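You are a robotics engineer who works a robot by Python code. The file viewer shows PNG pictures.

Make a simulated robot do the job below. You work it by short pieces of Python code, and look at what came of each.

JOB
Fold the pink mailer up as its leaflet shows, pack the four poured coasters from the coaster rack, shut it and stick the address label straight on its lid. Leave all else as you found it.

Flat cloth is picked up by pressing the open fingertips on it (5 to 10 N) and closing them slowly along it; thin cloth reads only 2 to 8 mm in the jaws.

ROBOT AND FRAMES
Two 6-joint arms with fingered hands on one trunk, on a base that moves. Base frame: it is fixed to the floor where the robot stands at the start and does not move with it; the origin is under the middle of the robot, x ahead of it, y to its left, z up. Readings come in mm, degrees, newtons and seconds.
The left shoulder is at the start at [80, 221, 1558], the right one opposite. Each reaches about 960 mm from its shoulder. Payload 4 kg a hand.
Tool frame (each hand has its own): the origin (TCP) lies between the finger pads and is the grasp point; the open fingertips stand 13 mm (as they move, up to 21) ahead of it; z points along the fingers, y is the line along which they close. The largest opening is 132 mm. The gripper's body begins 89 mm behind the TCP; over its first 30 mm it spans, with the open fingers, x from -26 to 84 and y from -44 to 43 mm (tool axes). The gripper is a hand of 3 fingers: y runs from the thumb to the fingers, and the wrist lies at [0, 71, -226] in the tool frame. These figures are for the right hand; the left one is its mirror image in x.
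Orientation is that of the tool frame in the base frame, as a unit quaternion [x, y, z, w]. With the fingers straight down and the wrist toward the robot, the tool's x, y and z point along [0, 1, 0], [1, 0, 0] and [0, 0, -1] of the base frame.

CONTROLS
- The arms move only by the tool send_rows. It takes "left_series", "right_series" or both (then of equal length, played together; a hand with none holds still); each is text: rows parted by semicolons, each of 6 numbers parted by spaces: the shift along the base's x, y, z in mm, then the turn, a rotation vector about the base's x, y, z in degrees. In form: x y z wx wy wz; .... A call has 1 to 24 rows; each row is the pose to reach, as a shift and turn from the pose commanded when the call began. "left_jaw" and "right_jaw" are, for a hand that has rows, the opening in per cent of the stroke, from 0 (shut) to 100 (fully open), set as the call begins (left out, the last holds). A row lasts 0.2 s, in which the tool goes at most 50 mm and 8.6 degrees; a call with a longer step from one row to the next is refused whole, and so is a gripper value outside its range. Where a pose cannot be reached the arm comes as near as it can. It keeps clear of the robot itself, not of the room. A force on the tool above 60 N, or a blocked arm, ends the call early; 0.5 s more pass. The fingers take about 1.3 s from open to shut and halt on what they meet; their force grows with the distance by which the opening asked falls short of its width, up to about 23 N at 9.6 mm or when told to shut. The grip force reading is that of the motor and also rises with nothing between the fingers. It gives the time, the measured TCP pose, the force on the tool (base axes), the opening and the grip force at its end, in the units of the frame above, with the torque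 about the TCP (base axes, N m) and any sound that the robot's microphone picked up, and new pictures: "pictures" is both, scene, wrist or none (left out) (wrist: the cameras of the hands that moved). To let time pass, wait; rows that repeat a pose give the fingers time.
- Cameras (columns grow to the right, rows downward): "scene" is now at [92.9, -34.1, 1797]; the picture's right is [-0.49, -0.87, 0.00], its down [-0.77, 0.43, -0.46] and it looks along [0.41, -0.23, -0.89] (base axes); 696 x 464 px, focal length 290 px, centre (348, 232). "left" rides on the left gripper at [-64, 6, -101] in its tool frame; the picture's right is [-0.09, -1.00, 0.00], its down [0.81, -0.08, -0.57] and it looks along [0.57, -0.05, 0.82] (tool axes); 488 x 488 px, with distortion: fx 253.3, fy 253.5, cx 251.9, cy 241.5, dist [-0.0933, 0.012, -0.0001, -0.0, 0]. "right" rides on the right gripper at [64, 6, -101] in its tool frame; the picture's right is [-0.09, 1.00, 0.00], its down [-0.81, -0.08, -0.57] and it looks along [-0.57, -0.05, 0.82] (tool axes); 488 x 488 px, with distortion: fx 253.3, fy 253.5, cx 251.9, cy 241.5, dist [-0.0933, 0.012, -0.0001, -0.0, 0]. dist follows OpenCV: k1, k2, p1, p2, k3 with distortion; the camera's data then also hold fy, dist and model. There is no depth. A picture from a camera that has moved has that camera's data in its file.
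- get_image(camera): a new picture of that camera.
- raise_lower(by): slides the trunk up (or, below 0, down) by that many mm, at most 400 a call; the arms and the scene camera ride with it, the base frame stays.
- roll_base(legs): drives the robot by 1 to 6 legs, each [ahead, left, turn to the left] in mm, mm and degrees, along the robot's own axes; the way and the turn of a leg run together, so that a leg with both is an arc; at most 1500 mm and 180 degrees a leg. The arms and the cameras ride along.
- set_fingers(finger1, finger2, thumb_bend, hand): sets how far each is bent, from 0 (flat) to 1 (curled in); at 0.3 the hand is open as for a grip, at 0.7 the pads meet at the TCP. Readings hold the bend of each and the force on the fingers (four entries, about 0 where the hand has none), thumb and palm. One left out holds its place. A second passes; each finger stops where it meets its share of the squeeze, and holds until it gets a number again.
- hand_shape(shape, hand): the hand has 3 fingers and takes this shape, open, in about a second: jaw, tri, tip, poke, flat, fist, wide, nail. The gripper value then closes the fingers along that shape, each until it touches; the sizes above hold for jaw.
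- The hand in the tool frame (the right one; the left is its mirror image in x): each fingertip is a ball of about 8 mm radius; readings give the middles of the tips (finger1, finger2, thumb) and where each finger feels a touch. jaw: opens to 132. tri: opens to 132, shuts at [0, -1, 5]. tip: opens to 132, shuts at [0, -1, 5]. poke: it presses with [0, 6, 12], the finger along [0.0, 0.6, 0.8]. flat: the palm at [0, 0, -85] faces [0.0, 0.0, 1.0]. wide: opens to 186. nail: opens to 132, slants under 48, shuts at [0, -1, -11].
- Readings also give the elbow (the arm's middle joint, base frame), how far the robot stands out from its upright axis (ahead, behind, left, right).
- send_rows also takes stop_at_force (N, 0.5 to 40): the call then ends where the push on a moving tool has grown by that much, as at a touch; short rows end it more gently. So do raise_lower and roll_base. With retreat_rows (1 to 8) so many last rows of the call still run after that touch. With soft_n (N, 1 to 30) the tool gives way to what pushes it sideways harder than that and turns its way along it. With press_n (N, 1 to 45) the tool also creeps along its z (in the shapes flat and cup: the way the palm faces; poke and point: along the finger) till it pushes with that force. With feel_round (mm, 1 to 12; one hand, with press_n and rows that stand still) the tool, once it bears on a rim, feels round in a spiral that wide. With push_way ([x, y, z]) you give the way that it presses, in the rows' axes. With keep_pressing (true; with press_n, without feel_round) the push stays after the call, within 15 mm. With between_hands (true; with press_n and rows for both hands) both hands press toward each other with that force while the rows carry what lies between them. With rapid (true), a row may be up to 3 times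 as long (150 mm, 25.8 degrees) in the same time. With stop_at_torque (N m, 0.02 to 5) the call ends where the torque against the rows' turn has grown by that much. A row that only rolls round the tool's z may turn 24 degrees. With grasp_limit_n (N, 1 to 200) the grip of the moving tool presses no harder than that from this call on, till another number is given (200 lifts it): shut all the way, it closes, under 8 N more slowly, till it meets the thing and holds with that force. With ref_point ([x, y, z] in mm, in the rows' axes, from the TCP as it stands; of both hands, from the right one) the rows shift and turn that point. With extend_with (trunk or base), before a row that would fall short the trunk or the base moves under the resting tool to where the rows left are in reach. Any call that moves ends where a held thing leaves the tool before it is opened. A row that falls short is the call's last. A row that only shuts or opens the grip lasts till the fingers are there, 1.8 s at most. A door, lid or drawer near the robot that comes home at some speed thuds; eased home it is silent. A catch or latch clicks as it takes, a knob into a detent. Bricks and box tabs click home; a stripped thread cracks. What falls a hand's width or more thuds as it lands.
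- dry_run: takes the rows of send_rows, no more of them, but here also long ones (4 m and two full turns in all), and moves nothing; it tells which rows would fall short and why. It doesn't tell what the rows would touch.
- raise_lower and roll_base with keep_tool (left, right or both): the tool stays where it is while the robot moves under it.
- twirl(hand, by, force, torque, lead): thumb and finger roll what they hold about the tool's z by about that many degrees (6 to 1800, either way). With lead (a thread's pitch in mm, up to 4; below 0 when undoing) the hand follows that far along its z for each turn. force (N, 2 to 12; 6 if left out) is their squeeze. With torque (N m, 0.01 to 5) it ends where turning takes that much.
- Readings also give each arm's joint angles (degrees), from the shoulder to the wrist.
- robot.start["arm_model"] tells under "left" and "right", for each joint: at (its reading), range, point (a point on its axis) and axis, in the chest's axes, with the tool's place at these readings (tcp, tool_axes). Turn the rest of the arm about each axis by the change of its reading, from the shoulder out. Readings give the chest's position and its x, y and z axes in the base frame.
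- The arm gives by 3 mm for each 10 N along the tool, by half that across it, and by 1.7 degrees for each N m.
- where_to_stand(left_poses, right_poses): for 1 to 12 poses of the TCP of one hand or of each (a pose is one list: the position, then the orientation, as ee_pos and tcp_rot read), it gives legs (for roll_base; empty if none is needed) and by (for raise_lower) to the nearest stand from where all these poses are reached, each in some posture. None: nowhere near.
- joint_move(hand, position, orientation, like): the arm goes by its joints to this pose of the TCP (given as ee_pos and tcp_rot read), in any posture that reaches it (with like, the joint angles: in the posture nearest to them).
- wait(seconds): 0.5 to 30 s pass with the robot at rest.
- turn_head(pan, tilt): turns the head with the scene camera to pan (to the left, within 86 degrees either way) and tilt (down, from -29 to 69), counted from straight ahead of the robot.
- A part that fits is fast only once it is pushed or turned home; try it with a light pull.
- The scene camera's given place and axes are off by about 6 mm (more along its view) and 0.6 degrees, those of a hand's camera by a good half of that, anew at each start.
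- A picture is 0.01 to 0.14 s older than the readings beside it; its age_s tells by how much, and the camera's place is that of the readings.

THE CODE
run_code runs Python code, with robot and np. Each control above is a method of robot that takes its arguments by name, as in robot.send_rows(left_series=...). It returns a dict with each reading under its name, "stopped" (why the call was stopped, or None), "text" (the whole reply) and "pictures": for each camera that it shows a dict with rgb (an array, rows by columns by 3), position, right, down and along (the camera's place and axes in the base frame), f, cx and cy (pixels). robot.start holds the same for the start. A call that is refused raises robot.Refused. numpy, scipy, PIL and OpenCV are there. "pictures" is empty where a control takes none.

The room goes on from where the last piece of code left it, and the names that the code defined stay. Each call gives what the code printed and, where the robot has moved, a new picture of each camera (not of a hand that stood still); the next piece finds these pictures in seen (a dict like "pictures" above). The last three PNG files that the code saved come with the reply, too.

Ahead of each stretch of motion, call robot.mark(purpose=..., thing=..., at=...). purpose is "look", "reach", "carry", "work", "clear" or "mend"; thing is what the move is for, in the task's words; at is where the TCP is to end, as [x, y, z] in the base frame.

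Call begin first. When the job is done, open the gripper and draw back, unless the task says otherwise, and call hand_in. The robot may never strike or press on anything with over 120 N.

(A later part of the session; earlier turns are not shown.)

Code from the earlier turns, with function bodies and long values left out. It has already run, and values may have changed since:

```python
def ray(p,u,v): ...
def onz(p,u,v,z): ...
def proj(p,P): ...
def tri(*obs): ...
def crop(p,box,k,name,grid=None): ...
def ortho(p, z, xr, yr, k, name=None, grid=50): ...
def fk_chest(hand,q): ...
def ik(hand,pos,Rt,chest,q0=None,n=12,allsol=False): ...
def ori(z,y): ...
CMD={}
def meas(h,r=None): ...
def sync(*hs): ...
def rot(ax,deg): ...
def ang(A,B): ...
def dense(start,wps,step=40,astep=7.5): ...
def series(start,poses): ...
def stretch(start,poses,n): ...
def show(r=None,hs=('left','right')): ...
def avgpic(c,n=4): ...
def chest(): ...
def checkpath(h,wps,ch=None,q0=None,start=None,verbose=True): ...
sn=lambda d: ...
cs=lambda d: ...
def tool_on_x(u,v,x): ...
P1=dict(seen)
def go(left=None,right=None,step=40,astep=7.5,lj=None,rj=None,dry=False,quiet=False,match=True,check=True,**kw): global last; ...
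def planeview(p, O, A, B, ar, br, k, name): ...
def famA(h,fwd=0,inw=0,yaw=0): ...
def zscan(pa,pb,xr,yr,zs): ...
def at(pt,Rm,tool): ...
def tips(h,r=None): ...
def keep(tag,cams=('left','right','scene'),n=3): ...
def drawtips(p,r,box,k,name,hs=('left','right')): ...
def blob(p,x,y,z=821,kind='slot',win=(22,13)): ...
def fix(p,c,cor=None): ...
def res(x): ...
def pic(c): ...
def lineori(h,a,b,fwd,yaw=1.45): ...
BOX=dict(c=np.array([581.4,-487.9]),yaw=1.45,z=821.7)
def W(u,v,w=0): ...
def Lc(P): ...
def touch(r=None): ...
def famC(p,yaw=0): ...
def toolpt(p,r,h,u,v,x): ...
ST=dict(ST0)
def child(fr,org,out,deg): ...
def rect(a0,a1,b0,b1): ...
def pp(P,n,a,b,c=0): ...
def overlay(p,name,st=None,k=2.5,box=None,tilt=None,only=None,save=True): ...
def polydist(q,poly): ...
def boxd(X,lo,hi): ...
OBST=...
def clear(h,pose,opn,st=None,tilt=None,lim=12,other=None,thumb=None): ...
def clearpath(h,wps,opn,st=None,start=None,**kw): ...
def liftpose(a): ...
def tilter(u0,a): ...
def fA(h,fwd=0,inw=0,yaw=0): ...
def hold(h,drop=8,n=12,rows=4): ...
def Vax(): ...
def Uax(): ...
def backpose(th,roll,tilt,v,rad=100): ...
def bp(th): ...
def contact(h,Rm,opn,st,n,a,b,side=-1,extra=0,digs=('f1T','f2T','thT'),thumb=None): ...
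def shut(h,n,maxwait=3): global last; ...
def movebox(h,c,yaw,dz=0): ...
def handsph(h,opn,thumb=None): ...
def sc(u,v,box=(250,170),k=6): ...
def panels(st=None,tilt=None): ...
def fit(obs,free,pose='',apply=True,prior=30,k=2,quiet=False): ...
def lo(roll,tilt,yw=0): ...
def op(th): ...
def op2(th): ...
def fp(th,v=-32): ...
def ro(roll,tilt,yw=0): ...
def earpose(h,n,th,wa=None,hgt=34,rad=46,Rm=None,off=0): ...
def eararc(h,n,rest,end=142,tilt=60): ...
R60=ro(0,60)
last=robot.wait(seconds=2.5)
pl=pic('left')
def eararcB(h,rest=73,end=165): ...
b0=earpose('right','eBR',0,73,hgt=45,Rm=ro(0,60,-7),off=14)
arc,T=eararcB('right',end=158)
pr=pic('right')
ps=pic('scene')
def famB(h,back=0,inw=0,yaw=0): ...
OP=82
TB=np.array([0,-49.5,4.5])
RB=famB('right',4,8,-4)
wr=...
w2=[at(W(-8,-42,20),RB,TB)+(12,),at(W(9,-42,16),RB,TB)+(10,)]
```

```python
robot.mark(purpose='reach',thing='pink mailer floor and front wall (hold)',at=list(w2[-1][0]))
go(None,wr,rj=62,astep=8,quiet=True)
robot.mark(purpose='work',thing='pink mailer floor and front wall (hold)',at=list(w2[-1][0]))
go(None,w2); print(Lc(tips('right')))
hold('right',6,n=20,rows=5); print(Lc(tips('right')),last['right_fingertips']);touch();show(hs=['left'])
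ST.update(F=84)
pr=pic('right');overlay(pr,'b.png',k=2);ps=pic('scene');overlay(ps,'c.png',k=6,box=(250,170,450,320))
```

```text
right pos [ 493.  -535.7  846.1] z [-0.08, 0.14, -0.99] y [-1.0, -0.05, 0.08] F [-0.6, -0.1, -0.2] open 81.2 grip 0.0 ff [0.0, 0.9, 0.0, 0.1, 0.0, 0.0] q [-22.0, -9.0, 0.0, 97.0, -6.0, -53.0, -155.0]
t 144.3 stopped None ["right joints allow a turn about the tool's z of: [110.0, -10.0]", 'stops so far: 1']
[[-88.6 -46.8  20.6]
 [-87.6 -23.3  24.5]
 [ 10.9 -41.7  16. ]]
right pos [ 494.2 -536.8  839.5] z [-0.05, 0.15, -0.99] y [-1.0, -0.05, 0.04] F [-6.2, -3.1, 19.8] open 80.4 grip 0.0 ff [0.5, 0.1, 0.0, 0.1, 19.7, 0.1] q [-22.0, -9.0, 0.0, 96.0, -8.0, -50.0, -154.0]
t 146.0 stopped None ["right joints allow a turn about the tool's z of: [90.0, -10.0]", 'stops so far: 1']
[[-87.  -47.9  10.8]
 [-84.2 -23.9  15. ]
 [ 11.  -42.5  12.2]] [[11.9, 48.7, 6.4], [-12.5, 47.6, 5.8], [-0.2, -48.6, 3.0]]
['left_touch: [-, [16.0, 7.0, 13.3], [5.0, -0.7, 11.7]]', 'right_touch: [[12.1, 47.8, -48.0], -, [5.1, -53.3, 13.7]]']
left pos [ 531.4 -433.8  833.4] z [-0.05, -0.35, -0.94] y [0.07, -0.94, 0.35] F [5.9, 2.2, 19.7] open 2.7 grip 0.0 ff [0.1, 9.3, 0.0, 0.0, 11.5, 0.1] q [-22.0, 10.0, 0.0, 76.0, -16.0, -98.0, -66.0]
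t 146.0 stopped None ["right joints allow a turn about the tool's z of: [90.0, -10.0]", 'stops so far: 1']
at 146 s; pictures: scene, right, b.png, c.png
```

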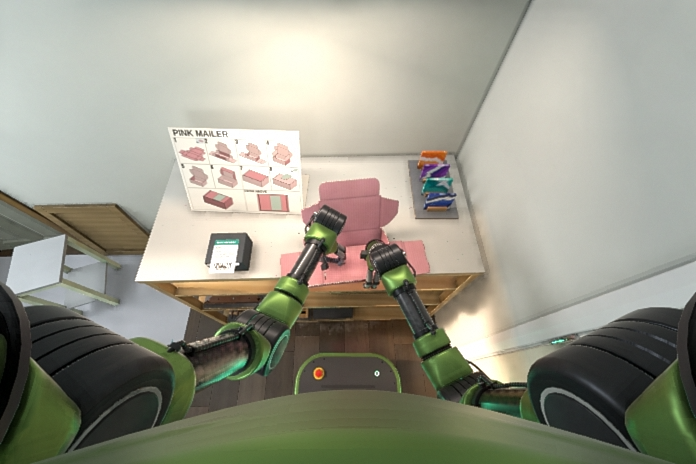

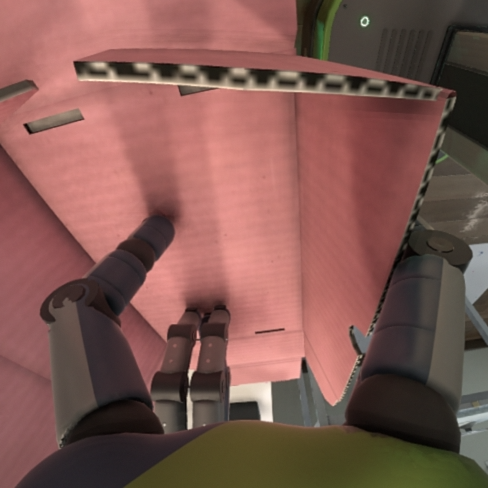

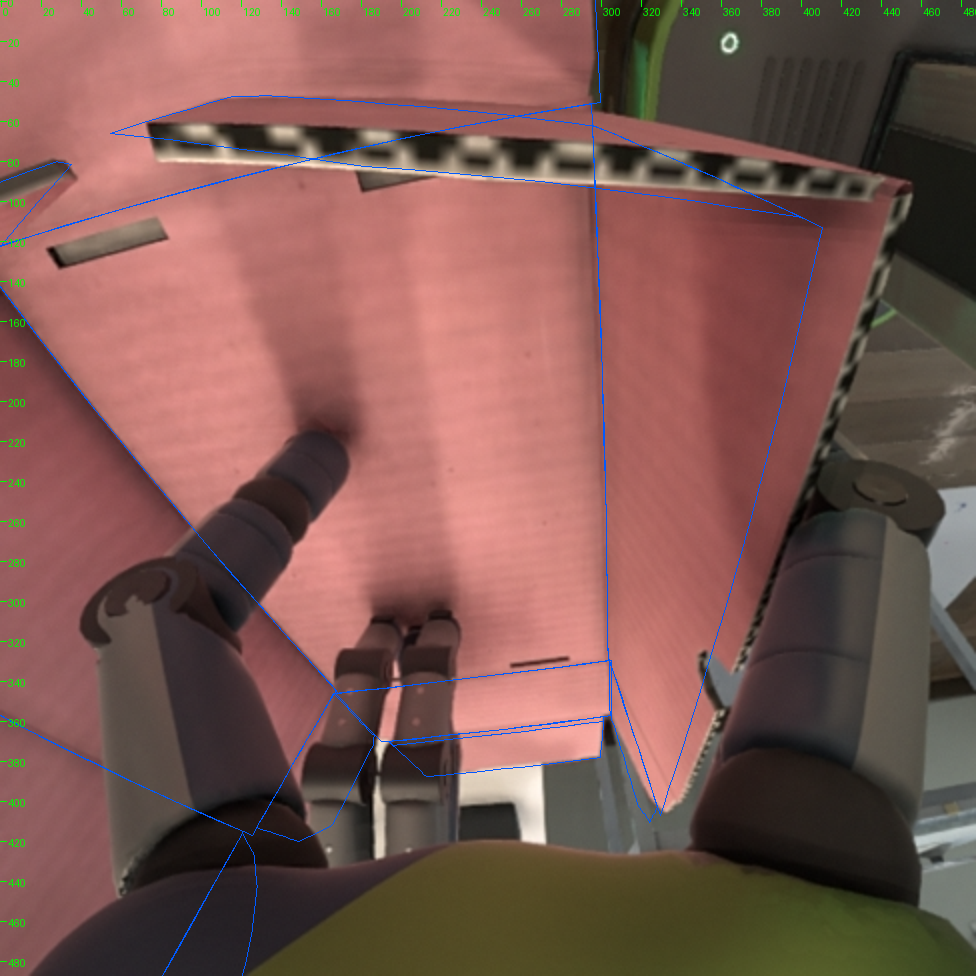

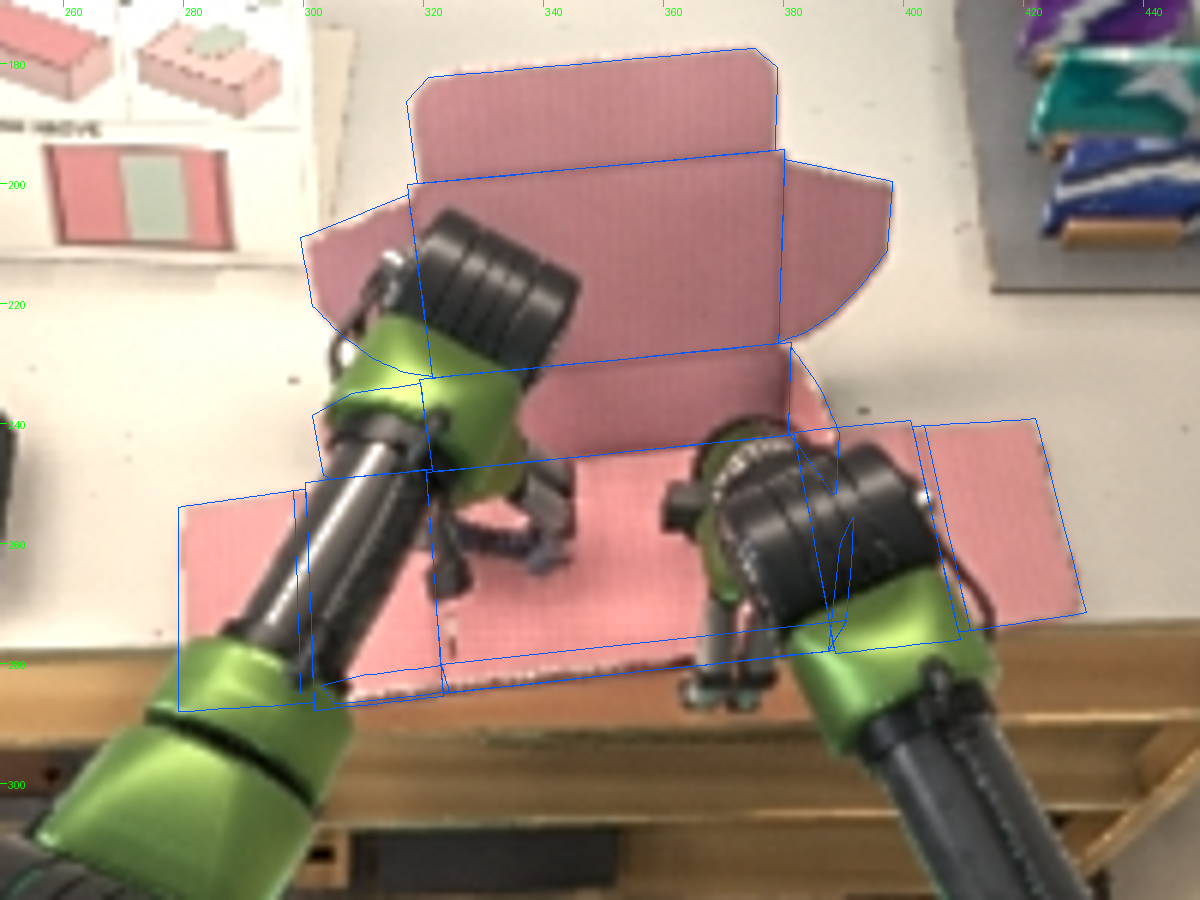

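```python
fit([(pr,'F',66,-104,895,195),(pr,'eFR',38,63,157,158),(pr,'F',66,-11,733,668),(pr,'F',66,11,715,712),(pr,'base',20,-102,163,228),(pr,'base',47,-102,55,257),(pr,'base',-49,102,568,659),(pr,'base',-22,102,511,665),(pr,'iL',66,-60.5,600,757)],['F','eFR'],pose='x y yaw',apply=False)
ST.update(F=74)
L60=lo(0,60)
def eararcB(h,rest,end=160):
    T=[0,15,30,45,60,75,90,105,120,135,150,end];f=ro if h=='right' else lo
    return [earpose(h,'eB'+h[0].upper(),t,rest+np.interp(t,[0,15,45,90,135],[5,14,12,4,0]),hgt=np.interp(t,[0,45,90,135],[42,34,24,22]),rad=np.interp(t,[90,150],[46,50]),Rm=f(0,60,0)) for t in T],T
arc,T=eararcB('left',66)
b0=earpose('left','eBL',0,66,hgt=50,Rm=L60,off=16)
wl=[(CMD['left'][0]+[0,8,22],None),(W(10,130,50),lo(-3,42)),(W(30,200,42),L60),(W(95,203,40),L60),(b0[0]+Vax()*30,L60),b0]
clearpath('left',wl,2,other=(meas('right'),81),start=(CMD['left'][0]+[0,3,10],CMD['left'][1]));checkpath('left',wl+arc)
for a_,t in zip(arc,T): print(t,Lc(a_[0]),clear('left',a_,2,{'eBL':t,'B':66+np.interp(t,[0,15,45,90,135],[5,14,12,4,0])},other=(meas('right'),81),lim=9))
go(wl+arc,None,dry=True)
```

```text
{'F': 77.5, 'eFR': 76.4} {'c': [527.9, -493.5], 'yaw': 6.9, 'z': 822.5, 'pitch': 0, 'roll': -0.0, 'dz': 0} res [ 16.  136.7   4.3   2.2   1.1   0.4   1.7   1.7   1.5]
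left clear {'disp': (9, 'body', 23), 'eBL': (9, 'f12', 30)} of 31
left worst 0.0 end q [ -2.   6.   0.  75.  20. -79. -86.] min [ -22.    1.    0.   53.  -17. -102. -103.] max [ 17.  21.   0.  89.  20. -77. -68.]
0 [101.6 153.5  34.3] {'eBL': (-7, 'f12')}
15 [ 83.2 157.8  39. ] {'eBL': (-2, 'f12')}
30 [ 69.2 158.2  38.8] {'eBL': (-2, 'f12')}
45 [ 55.2 154.   39.1] {'eBL': (-3, 'f1T')}
60 [ 43.9 145.5  39.6] {'eBL': (-3, 'f1T')}
75 [ 35.6 133.3  40.2] {'eBL': (-3, 'f1T')}
90 [ 31.3 119.   40.3] {'eBL': (-3, 'f2T')}
105 [ 29.  109.2  41.6] {'eBL': (-2, 'f2T')}
120 [28.8 98.2 42.2] {'eBL': (-1, 'f2T')}
135 [31.2 86.4 41.7] {'eBL': (0, 'f2T')}
150 [35.8 74.7 39.7] {'eBL': (1, 'f2T')}
160 [40.9 67.9 37.4] {'eBL': (2, 'f2T')}
every row is in reach
left fingertips at the last pose, as now bent (base frame): [[549.0, -432.0, 855.0], [573.0, -428.0, 855.0], [560.0, -421.0, 848.0]]
at 146 s; pictures: scene
```

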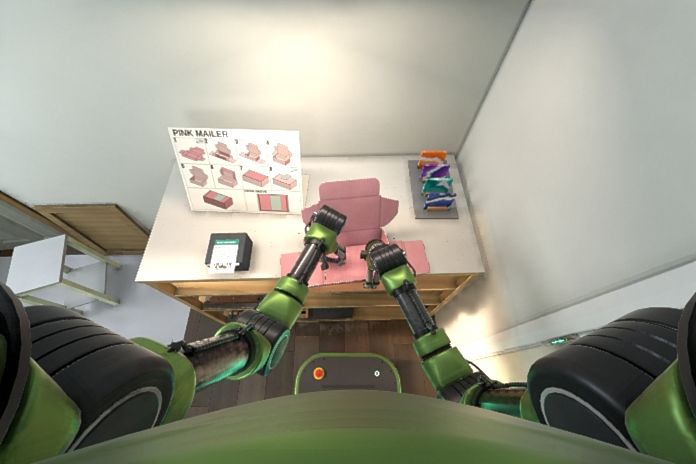

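```python
pL1=fix(P1['left'],'left')
for nm,a,b in [('top back right',(pL1,335,135),(P1['scene'],293,244.5)),]: print(nm,tri(a,b))
print(onz(pL1,335,135,896),onz(pL1,324,293,896),onz(pL1,310,246,820),onz(pL1,372,137,820),onz(pL1,443,142,820))
OBST['disp']=([490,-140,820],[612,-20,898])
L46=lo(0,46)
wl=[(CMD['left'][0]+[0,8,22],None),(W(10,130,52),lo(-3,36)),(W(30,190,42),L46),(W(70,197,38),L46),(W(105,190,34),lo(0,52)),(b0[0]+Vax()*14,L60),b0]
clearpath('left',wl,2,other=(meas('right'),81),start=(CMD['left'][0]+[0,3,10],CMD['left'][1]),lim=25);checkpath('left',wl+arc)
clearpath('left',arc,2,start=b0,lim=25,st=dict(eBL=170))
```

```text
top back right (array([ 619.9, -138.2,  860.2]), [0.5, 0.5])
[ 631.4 -145.4  896. ] [606.9 -18.8 896. ] [604.5 -13.  820. ] [ 574.2 -133.2  820. ] [ 507.  -137.4  820. ]
left clear {'base': (13, 'thT', 0), 'table': (12, 'th2', 27), 'iL': (22, 'thT', 19), 'eBL': (6, 'f12', 25), 'sL': (24, 'thT', 19), 'disp': (17, 'body', 24), 'wL': (19, 'f11', 29)} of 30
left worst 0.0 end q [ -2.   6.   0.  75.  20. -79. -86.] min [ -22.    1.    0.   54.  -17. -102. -100.] max [ 12.  21.   0.  91.  20. -77. -68.]
left clear {'wL': (18, 'f21', 2), 'table': (13, 'th2', 0), 'oL': (16, 'th1', 23), 'sL': (17, 'th2', 6), 'iL': (17, 'th2', 6), 'base': (15, 'th2', 23), 'eBL': (10, 'f2T', 23), 'B': (20, 'f2T', 23)} of 24
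at 146 s; pictures: none, as the robot has not moved
```

```python
OBST['disp']=([490,-140,820],[622,-20,898])
robot.mark(purpose='reach',thing='pink mailer back left ear',at=list(b0[0]))
go(wl,None,step=32,astep=8,quiet=True)
robot.mark(purpose='work',thing='pink mailer back left ear (fold in)',at=list(arc[-1][0]))
go(arc,None,step=20); show(hs=['right'])
pl=pic('left');overlay(pl,'a.png',dict(eBL=158,B=66),k=2)
robot.mark(purpose='clear',thing='pink mailer back left ear',at=list(W(0,185,50)))
go([arc[-3],arc[-5],arc[-7],(W(20,158,44),lo(0,56)),(W(0,188,50),lo(0,50))],None,step=25)
ST.update(eBL=77)
pl=pic('left');overlay(pl,'b.png',k=2);ps=pic('scene');overlay(ps,'c.png',k=6,box=(250,170,450,320))
```

```text
left pos [ 527.4 -424.1  844.3] z [-0.06, -0.36, -0.93] y [0.08, -0.93, 0.36] F [0.1, 1.3, -0.1] open 3.4 grip 0.0 ff [0.1, 0.1, 0.0, 0.1, 0.0, 0.1] q [-21.0, 8.0, 0.0, 80.0, -16.0, -100.0, -68.0]
t 147.0 stopped stopped in row 3 (left hand): the held thing left the tool; the commanded pose is now the measured one ["left joints allow a turn about the tool's z of: [100.0, -40.0]", 'stops so far: 1', 'stopped in row 3 (left hand): the held thing left the tool; the commanded pose is now the measured one']
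Traceback (most recent call last):
  File "code79", line 4, in <module>
    go(wl,None,step=32,astep=8,quiet=True)
    ~~^^^^^^^^^^^^^^^^^^^^^^^^^^^^^^^^^^^^
  File "code8", line 27, in go
    show(hs=list(P)); raise RuntimeError('stopped: '+str(last['stopped']))
                      ^^^^^^^^^^^^^^^^^^^^^^^^^^^^^^^^^^^^^^^^^^^^^^^^^^^^
RuntimeError: stopped: stopped in row 3 (left hand): the held thing left the tool; the commanded pose is now the measured one
at 147 s; pictures: scene, left
```

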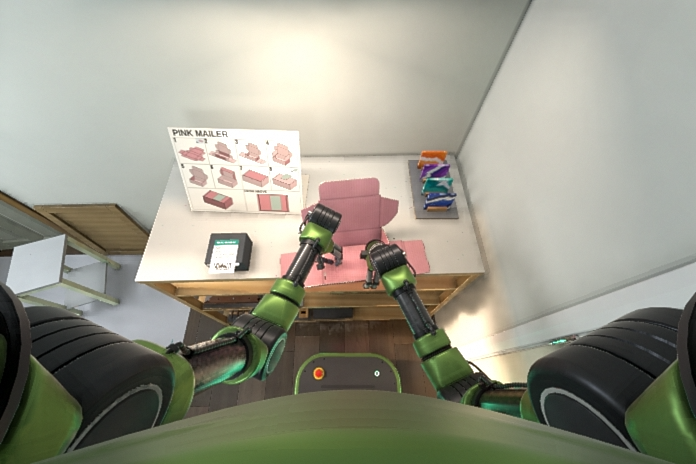

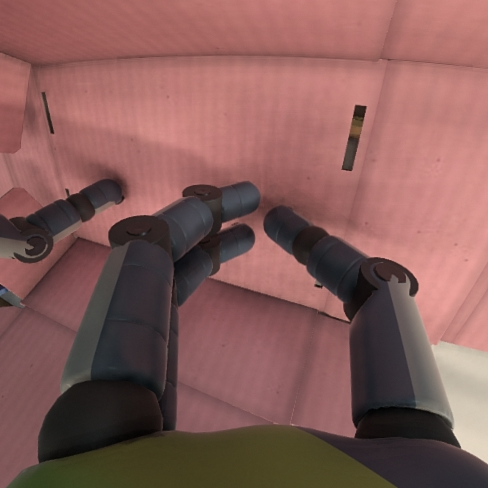

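```python
pl=pic('left');overlay(pl,'c.png',k=2)
go(wl[1:],None,step=32,astep=8,quiet=True)
robot.mark(purpose='work',thing='pink mailer back left ear (fold in)',at=list(arc[-1][0]))
go(arc,None,step=20); show(hs=['right'])
pl=pic('left');overlay(pl,'a.png',dict(eBL=158,B=66),k=2)
robot.mark(purpose='clear',thing='pink mailer back left ear',at=list(W(0,185,50)))
go([arc[-3],arc[-5],arc[-7],(W(20,158,44),lo(0,56)),(W(0,188,50),lo(0,50))],None,step=25)
ST.update(eBL=77)
pl=pic('left');overlay(pl,'b.png',k=2);ps=pic('scene');overlay(ps,'c.png',k=6,box=(250,170,450,320))
```

```text
left pos [ 562.2 -420.5  859.3] z [0.09, -0.86, -0.5] y [0.06, -0.5, 0.87] F [-1.1, 0.3, 1.0] open 3.5 grip 0.1 ff [0.0, 0.4, 0.0, 0.1, 0.0, 0.1] q [-1.0, 5.0, 0.0, 76.0, 20.0, -79.0, -86.0]
t 154.3 stopped None ["left joints allow a turn about the tool's z of: [70.0, -160.0]", 'stops so far: 1']
right pos [ 498.3 -536.2  837. ] z [-0.04, 0.14, -0.99] y [-1.0, -0.05, 0.03] F [0.1, -2.7, 19.1] open 78.8 grip 0.1 ff [1.1, 0.0, 0.0, 0.0, 17.6, 0.0] q [-22.0, -9.0, 0.0, 96.0, -8.0, -49.0, -154.0]
t 154.3 stopped None ["left joints allow a turn about the tool's z of: [70.0, -160.0]", 'stops so far: 1']
left pos [ 506.  -306.5  870.4] z [0.08, -0.76, -0.65] y [0.07, -0.64, 0.76] F [0.0, -0.6, 0.9] open 4.0 grip 0.1 ff [0.1, 0.0, 0.0, 0.0, 0.0, 0.0] q [12.0, -3.0, 0.0, 91.0, 10.0, -89.0, -95.0]
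t 156.5 stopped None ["left joints allow a turn about the tool's z of: [70.0, -40.0]", 'stops so far: 1']
at 157 s; pictures: scene, right, left, a.png, b.png, c.png
```

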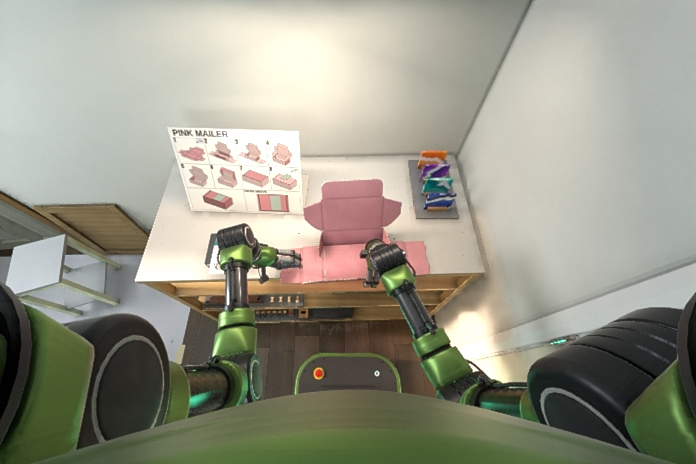

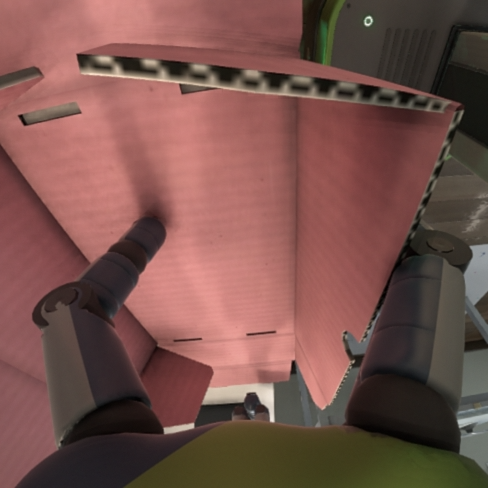

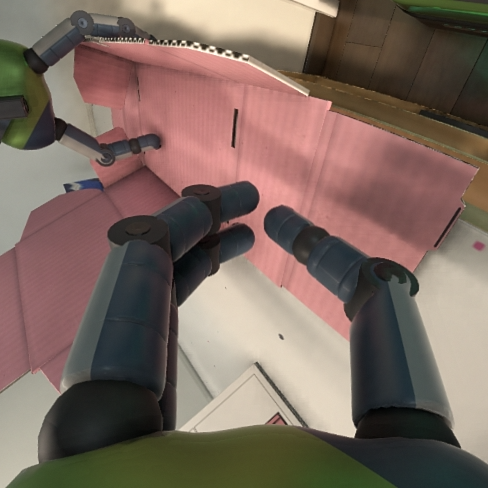

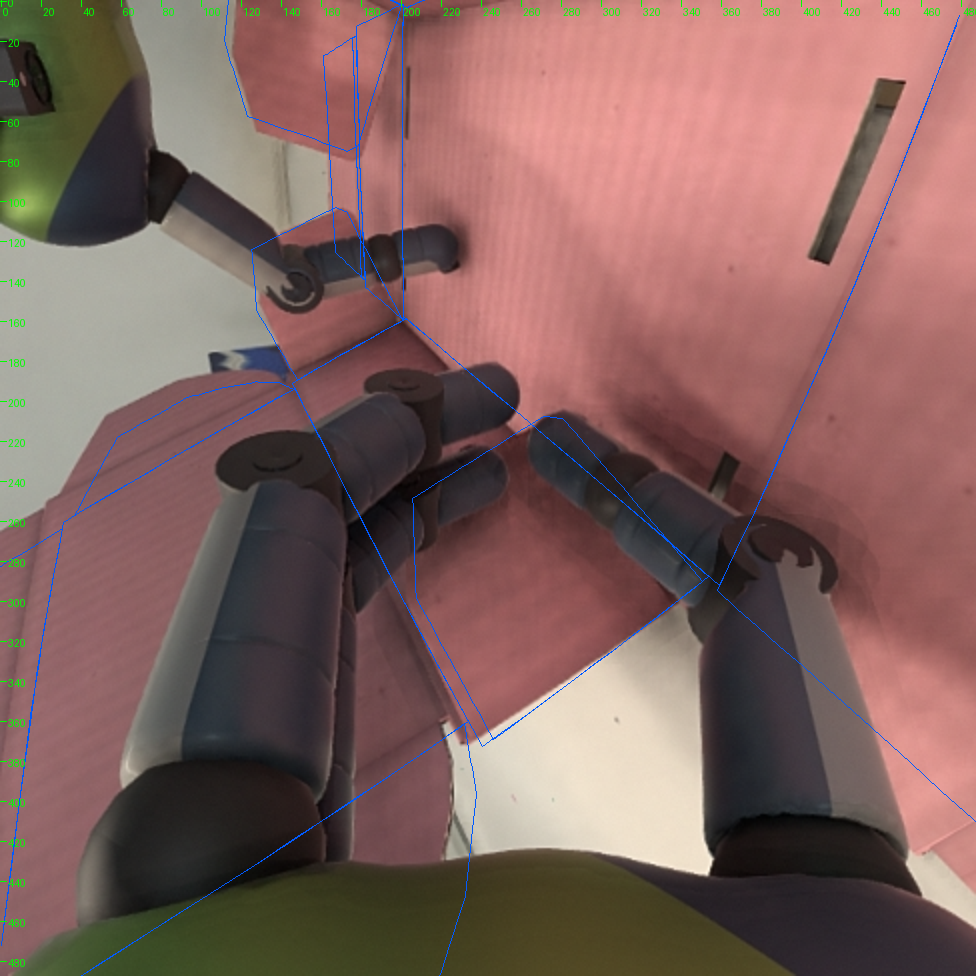

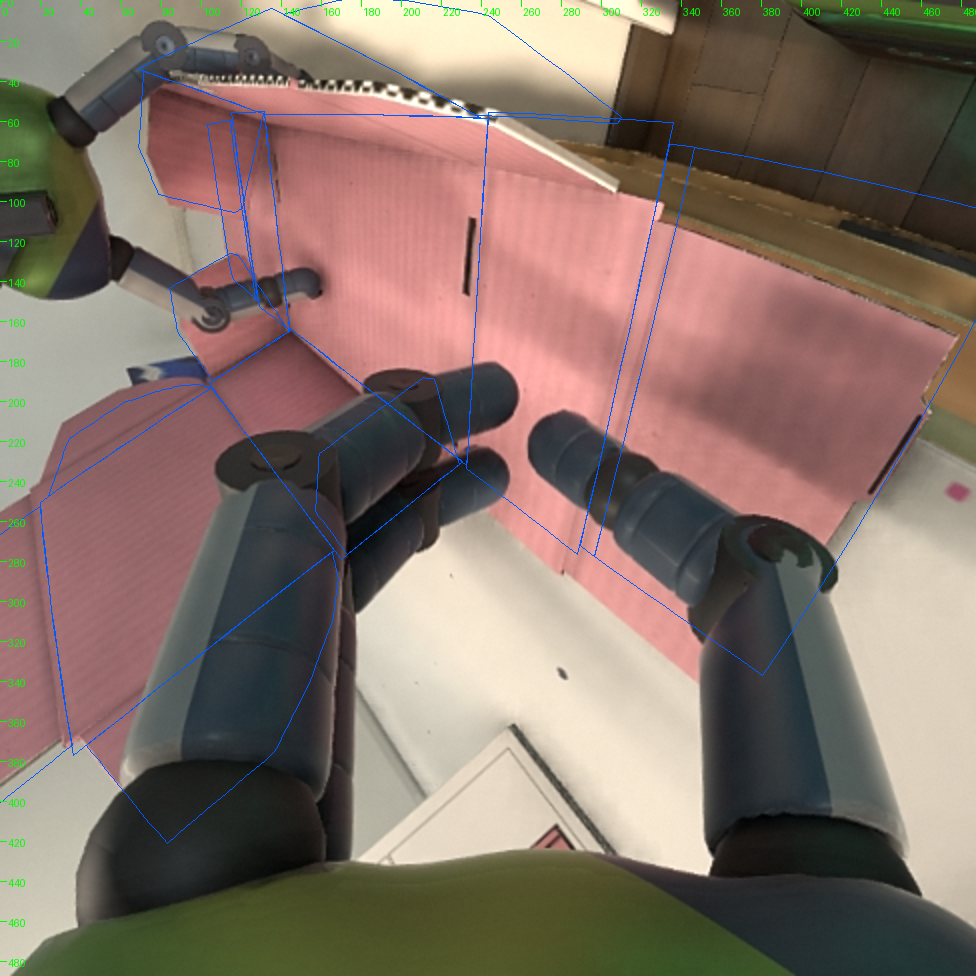

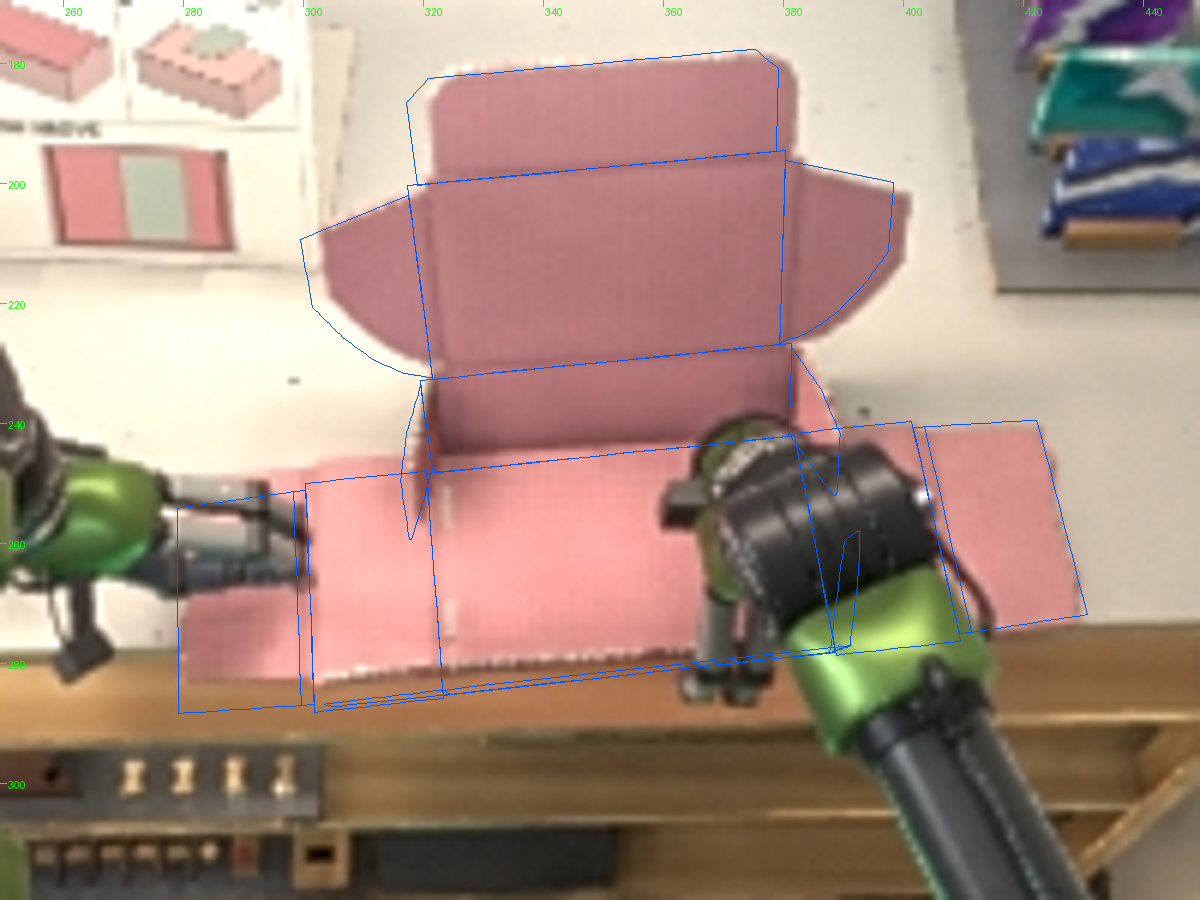

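```python
pr=pic('right')
fit([(pl,'base',-49,102,472,219),(pl,'base',-22,102,467,295),(pl,'oL',69.5,-68,662,204),(pl,'oL',69.5,68,563,573),(pl,'iL',66,-60.5,957,338),(pl,'eFL',62,6,616,190),(pl,'eFL',62,50,500,117),(pl,'lid',127,97,66,748),(pl,'wR',58,101,63,422),(pl,'base',66.3,-107.5,290,330),
(pr,'base',20,-102,158,215),(pr,'base',47,-102,42,242),(pr,'base',-49,102,551,664),(pr,'base',-22,102,494,668),(pr,'base',20,102,402,678),(pr,'base',47,102,348,682),(pr,'eBL',62,6,425,733),(pr,'F',66,-104,915,222)],['F','B','lid','eBL','eFL'],pose='x y yaw')
overlay(pl,'a.png',k=2);overlay(pr,'b.png',k=2)
def edgex(y): return 485.5-(y+490)*0.0227
for v,u in ((150,-68),(175,-68),(200,-62.5),(240,-61),(-150,-68),(-175,-68),(-240,-61)): q=W(u,v);print(v,q,round(edgex(q[1])-q[0],1))
for uv in ((866,432),(930,410),(976,450)): print(onz(pl,uv[0]/2,uv[1]/2,820))
```

```text
{'F': 73.1, 'B': 72.4, 'lid': -3.8, 'eBL': 88.2, 'eFL': -0.2} {'c': [536.0, -492.9], 'yaw': 3.6, 'z': 822.5, 'pitch': 0, 'roll': -0.0, 'dz': 0} res [0.9 0.4 0.9 3.6 8.6 1.  4.7 1.2 3.  1.2 2.  2.9 1.  1.9 0.9 0.9 0.2 1.4]
150 [ 458.7 -347.5  822.5] 23.5
175 [ 457.2 -322.5  822.5] 24.5
200 [ 461.1 -297.2  822.5] 20.1
240 [ 460.1 -257.2  822.5] 20.2
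-150 [ 477.6 -646.9  822.5] 11.4
-175 [ 479.2 -671.8  822.5] 10.4
-240 [ 490.3 -736.3  822.5] 0.8
[ 485. -254.  820.]
[ 474.7 -246.4  820. ]
[ 477.3 -235.5  820. ]
at 157 s; pictures: a.png, b.png
```

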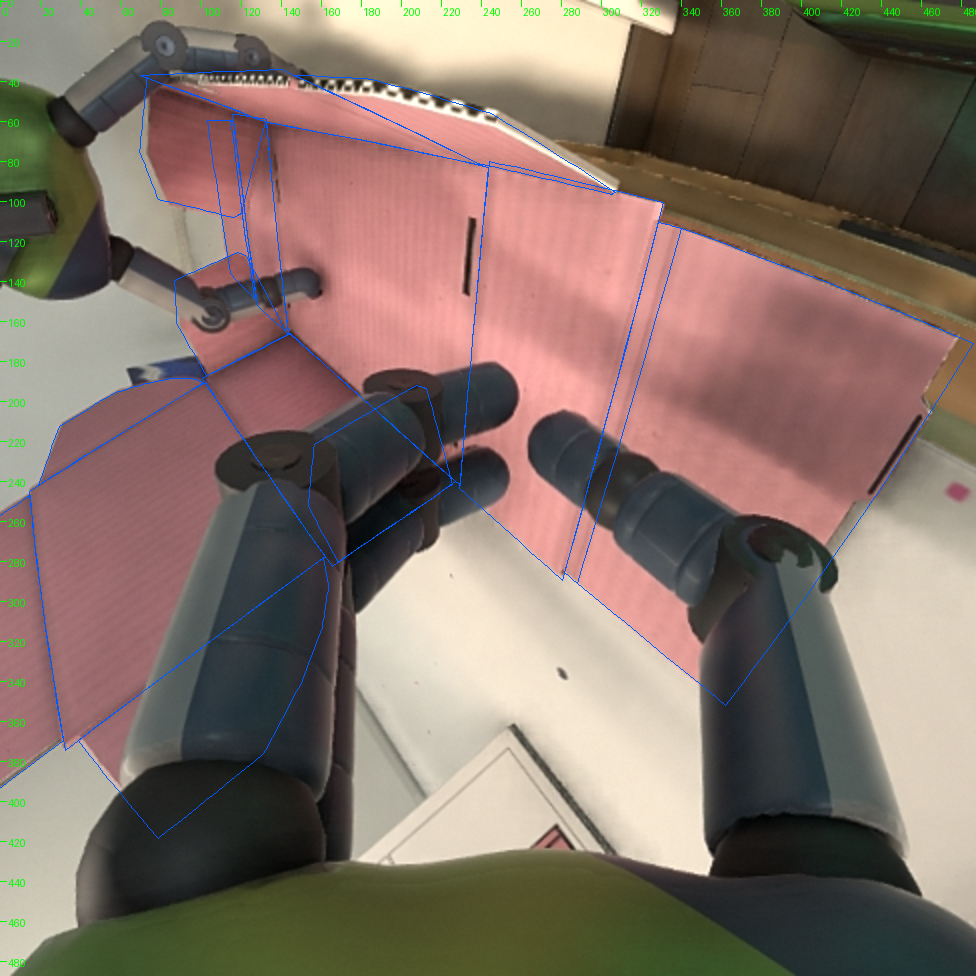

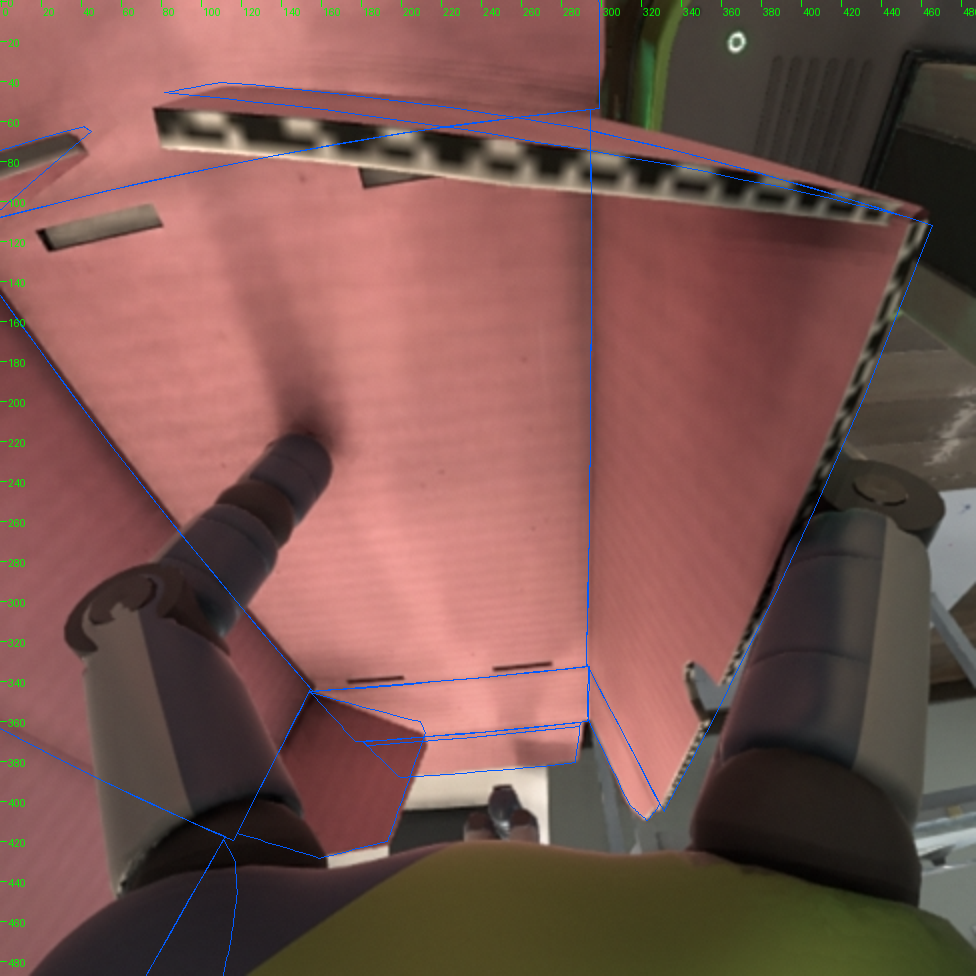

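```python
ST.update(B=70,lid=-1,eFL=0,F=74)
L60=lo(0,60)
T=[0,15,30,45,60,75,90,105,120,135,150,160]
arc=[earpose('left','eFL',t,74+np.interp(t,[0,15,45,90,135],[2,6,4,0,-1]),hgt=np.interp(t,[0,45,90,135],[40,34,24,22]),rad=np.interp(t,[90,150],[46,50]),Rm=L60) for t in T]
e0=earpose('left','eFL',0,74,hgt=45,Rm=L60,off=14)
wl=[(W(-40,196,48),lo(0,50)),(W(-95,196,40),lo(0,54)),(e0[0]+Vax()*22,L60),e0]
clearpath('left',wl,2,other=(meas('right'),81),lim=20);checkpath('left',wl+arc)
print([clear('left',a_,2,{'eFL':t},other=(meas('right'),81),lim=12) for a_,t in zip(arc[::3]+arc[-1:],T[::3]+T[-1:])])
robot.mark(purpose='reach',thing='pink mailer front left ear',at=list(e0[0]))
go(wl,None,step=32,astep=8,quiet=True)
robot.mark(purpose='work',thing='pink mailer front left ear (fold in)',at=list(arc[-1][0]))
go(arc,None,step=20); show(hs=['right'])
pl=pic('left');overlay(pl,'a.png',dict(eFL=158),k=2)
robot.mark(purpose='clear',thing='pink mailer front left ear',at=list(W(-60,175,55)))
go([arc[-3],arc[-5],arc[-7],(W(-28,158,44),lo(0,56)),(W(-45,180,55),lo(0,50))],None,step=25)
ST.update(eFL=80)
pl=pic('left');overlay(pl,'b.png',k=2);pr=pic('right');overlay(pr,'c.png',k=2)
```

```text
left clear {'eFL': (9, 'f2T', 9)} of 15
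left worst 0.0 end q [ -3.  -3.   0.  85.  20. -80. -87.] min [  -3.  -15.    0.   84.   10.  -90. -106.] max [ 18.  -2.   0.  97.  20. -80. -87.]
[{'eFL': (-7, 'f22')}, {'eFL': (-4, 'f2T')}, {'eFL': (-3, 'f1T')}, {'eFL': (-1, 'f1T')}, {'base': (12, 'th2'), 'eFL': (1, 'f1T')}]
left pos [ 497.8 -427.   856.2] z [0.06, -0.86, -0.5] y [0.03, -0.5, 0.86] F [0.1, 1.1, -0.6] open 2.9 grip 0.0 ff [0.4, 0.0, 0.0, 0.0, 0.0, 0.0] q [-3.0, -4.0, 0.0, 85.0, 20.0, -80.0, -87.0]
t 161.0 stopped None ["left joints allow a turn about the tool's z of: [70.0, -80.0]", 'stops so far: 1']
right pos [ 499.3 -536.   837.8] z [-0.03, 0.15, -0.99] y [-1.0, -0.05, 0.03] F [3.2, -2.2, 18.9] open 81.6 grip 0.0 ff [0.8, 0.0, 0.0, 0.1, 19.0, 0.1] q [-22.0, -9.0, 0.0, 96.0, -8.0, -48.0, -154.0]
t 161.0 stopped None ["left joints allow a turn about the tool's z of: [70.0, -80.0]", 'stops so far: 1']
left pos [ 482.  -315.6  878.9] z [0.04, -0.76, -0.65] y [0.04, -0.64, 0.76] F [-0.3, -0.2, 0.0] open 3.6 grip 0.1 ff [0.1, 0.0, 0.1, 0.0, 0.0, 0.0] q [10.0, -6.0, 0.0, 96.0, 10.0, -91.0, -97.0]
t 163.3 stopped None ["left joints allow a turn about the tool's z of: [60.0, -40.0]", 'stops so far: 1']
at 163 s; pictures: scene, left, a.png, b.png, c.png
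```

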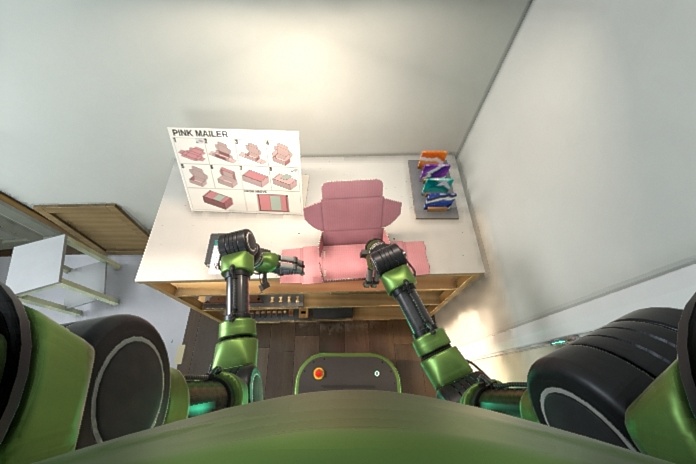

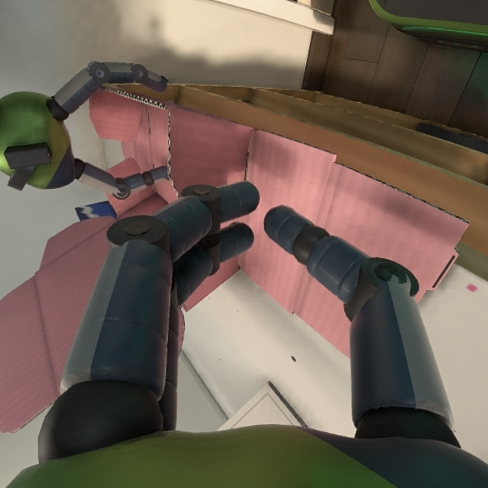

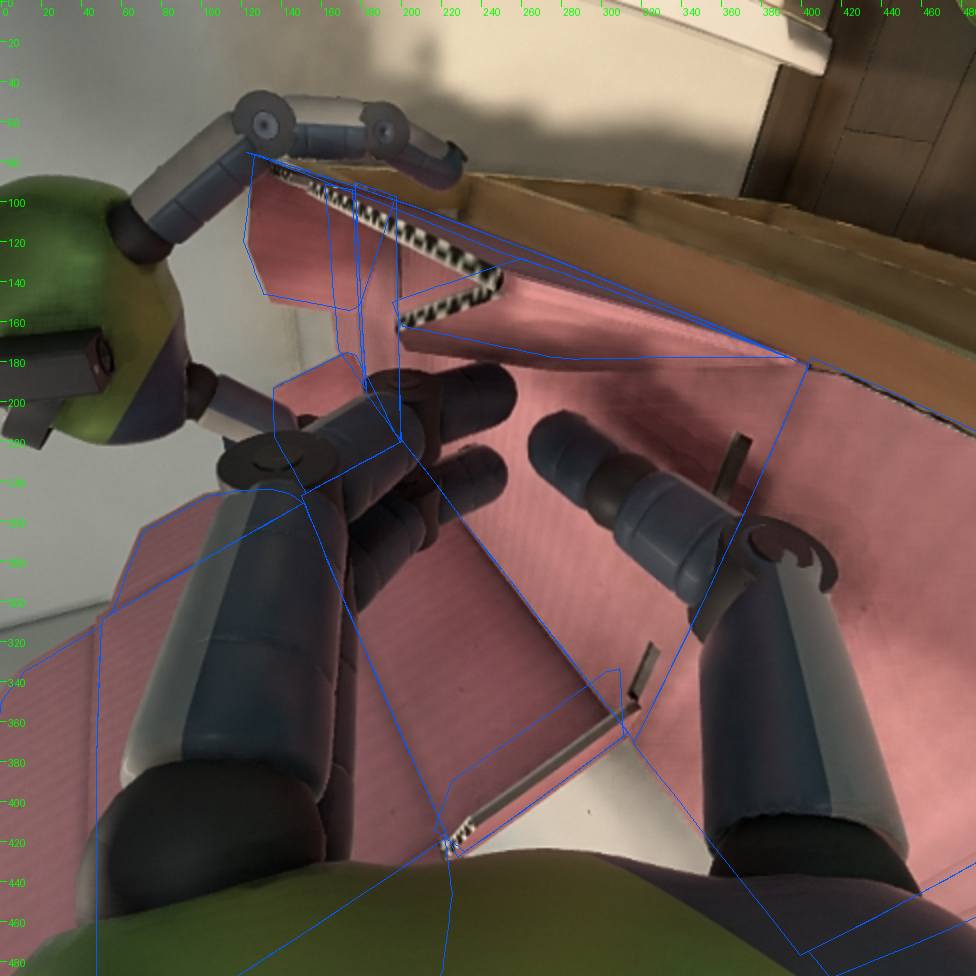

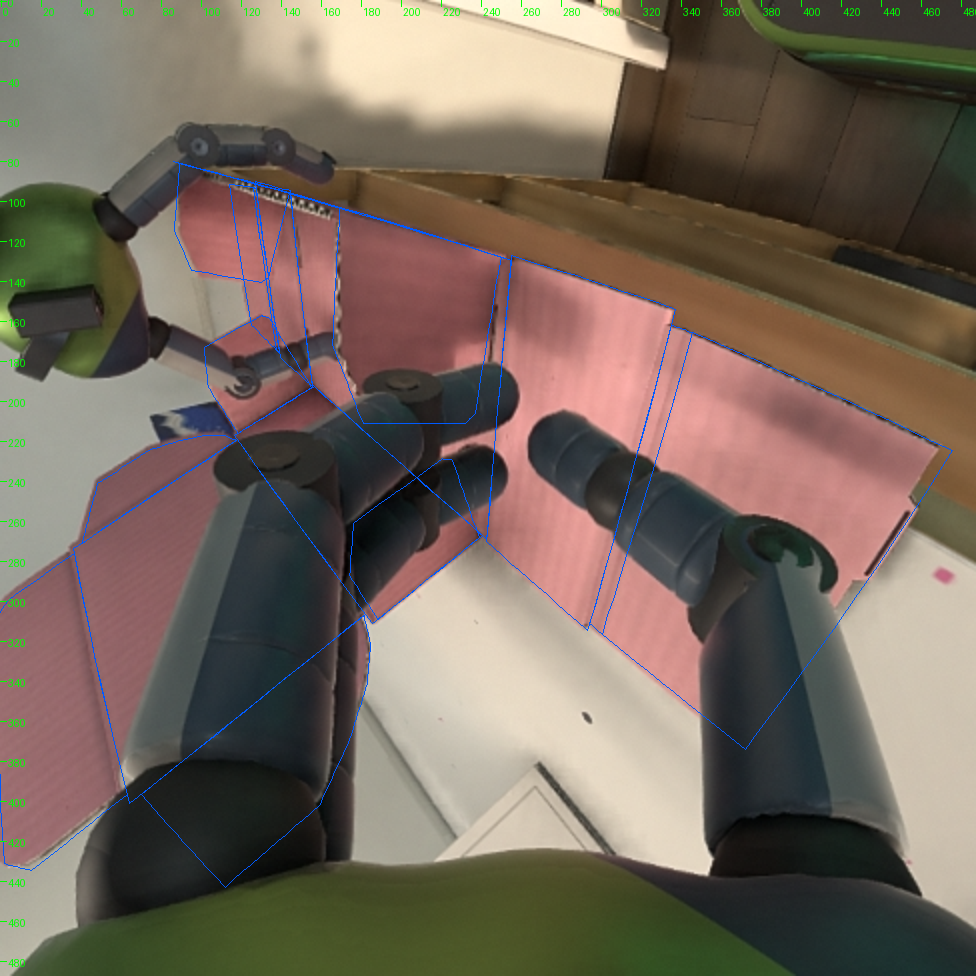

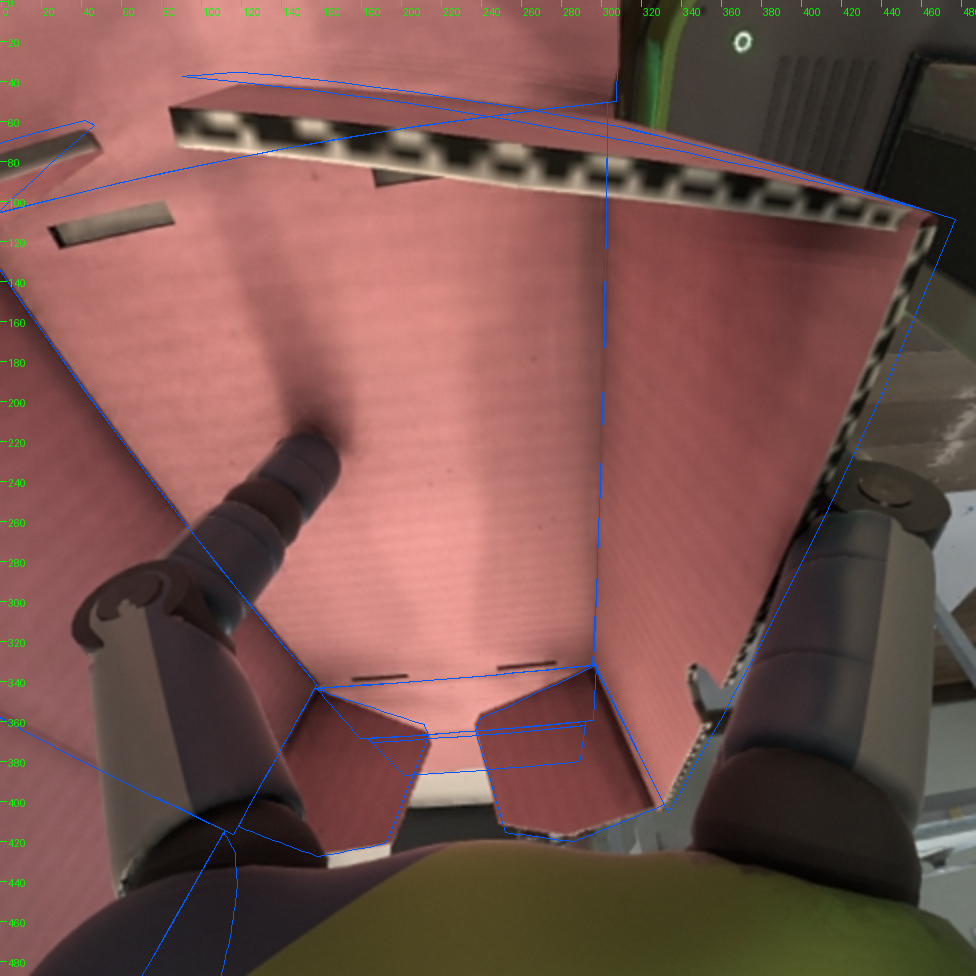

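```python
import inspect
print(BOX, ST)
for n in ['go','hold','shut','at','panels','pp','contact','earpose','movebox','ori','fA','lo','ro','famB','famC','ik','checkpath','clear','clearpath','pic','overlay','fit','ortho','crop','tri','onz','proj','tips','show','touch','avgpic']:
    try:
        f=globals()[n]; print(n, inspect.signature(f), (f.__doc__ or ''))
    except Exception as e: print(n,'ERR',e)
show()
from PIL import Image
for c in ['scene','left','right']:
    p=pic(c)
    Image.fromarray(p['rgb']).resize((p['rgb'].shape[1]*2,p['rgb'].shape[0]*2),Image.LANCZOS).save(f'/tmp/{c}.png')
```

```text
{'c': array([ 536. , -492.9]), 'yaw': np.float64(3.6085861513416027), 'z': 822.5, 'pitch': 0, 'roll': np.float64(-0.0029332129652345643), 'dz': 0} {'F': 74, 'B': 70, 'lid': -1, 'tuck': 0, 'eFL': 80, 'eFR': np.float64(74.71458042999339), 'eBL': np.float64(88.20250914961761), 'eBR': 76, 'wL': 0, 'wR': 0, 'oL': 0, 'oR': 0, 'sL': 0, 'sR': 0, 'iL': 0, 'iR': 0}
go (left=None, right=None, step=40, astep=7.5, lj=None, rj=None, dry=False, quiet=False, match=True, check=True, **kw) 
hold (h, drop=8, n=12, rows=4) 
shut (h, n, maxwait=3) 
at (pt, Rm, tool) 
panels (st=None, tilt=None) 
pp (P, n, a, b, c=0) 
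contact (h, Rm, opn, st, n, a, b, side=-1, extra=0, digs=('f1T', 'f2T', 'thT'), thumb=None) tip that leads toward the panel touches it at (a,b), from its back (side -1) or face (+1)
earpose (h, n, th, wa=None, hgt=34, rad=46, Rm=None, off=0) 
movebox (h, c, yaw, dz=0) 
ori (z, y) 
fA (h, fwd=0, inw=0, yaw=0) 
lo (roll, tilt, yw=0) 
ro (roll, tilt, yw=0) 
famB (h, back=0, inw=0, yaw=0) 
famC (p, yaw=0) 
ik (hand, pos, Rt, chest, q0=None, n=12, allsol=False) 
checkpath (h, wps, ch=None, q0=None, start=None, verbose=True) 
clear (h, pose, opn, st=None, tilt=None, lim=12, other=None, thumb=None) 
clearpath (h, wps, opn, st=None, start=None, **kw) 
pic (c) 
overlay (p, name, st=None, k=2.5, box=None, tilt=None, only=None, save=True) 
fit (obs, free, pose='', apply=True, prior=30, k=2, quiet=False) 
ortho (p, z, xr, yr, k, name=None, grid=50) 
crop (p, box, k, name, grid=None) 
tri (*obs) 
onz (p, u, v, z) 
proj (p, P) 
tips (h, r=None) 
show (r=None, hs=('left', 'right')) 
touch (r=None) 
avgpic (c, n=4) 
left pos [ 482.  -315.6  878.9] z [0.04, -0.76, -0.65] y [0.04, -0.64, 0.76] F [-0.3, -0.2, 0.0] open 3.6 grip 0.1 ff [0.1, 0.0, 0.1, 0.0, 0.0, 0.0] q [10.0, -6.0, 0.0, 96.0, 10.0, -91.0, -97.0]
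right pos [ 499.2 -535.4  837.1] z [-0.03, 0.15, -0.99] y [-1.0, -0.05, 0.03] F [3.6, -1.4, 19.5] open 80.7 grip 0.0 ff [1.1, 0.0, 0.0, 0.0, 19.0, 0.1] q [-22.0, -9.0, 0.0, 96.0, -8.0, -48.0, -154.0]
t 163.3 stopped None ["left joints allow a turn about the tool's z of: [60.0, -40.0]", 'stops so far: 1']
at 163 s; pictures: scene.png, left.png, right.png
```

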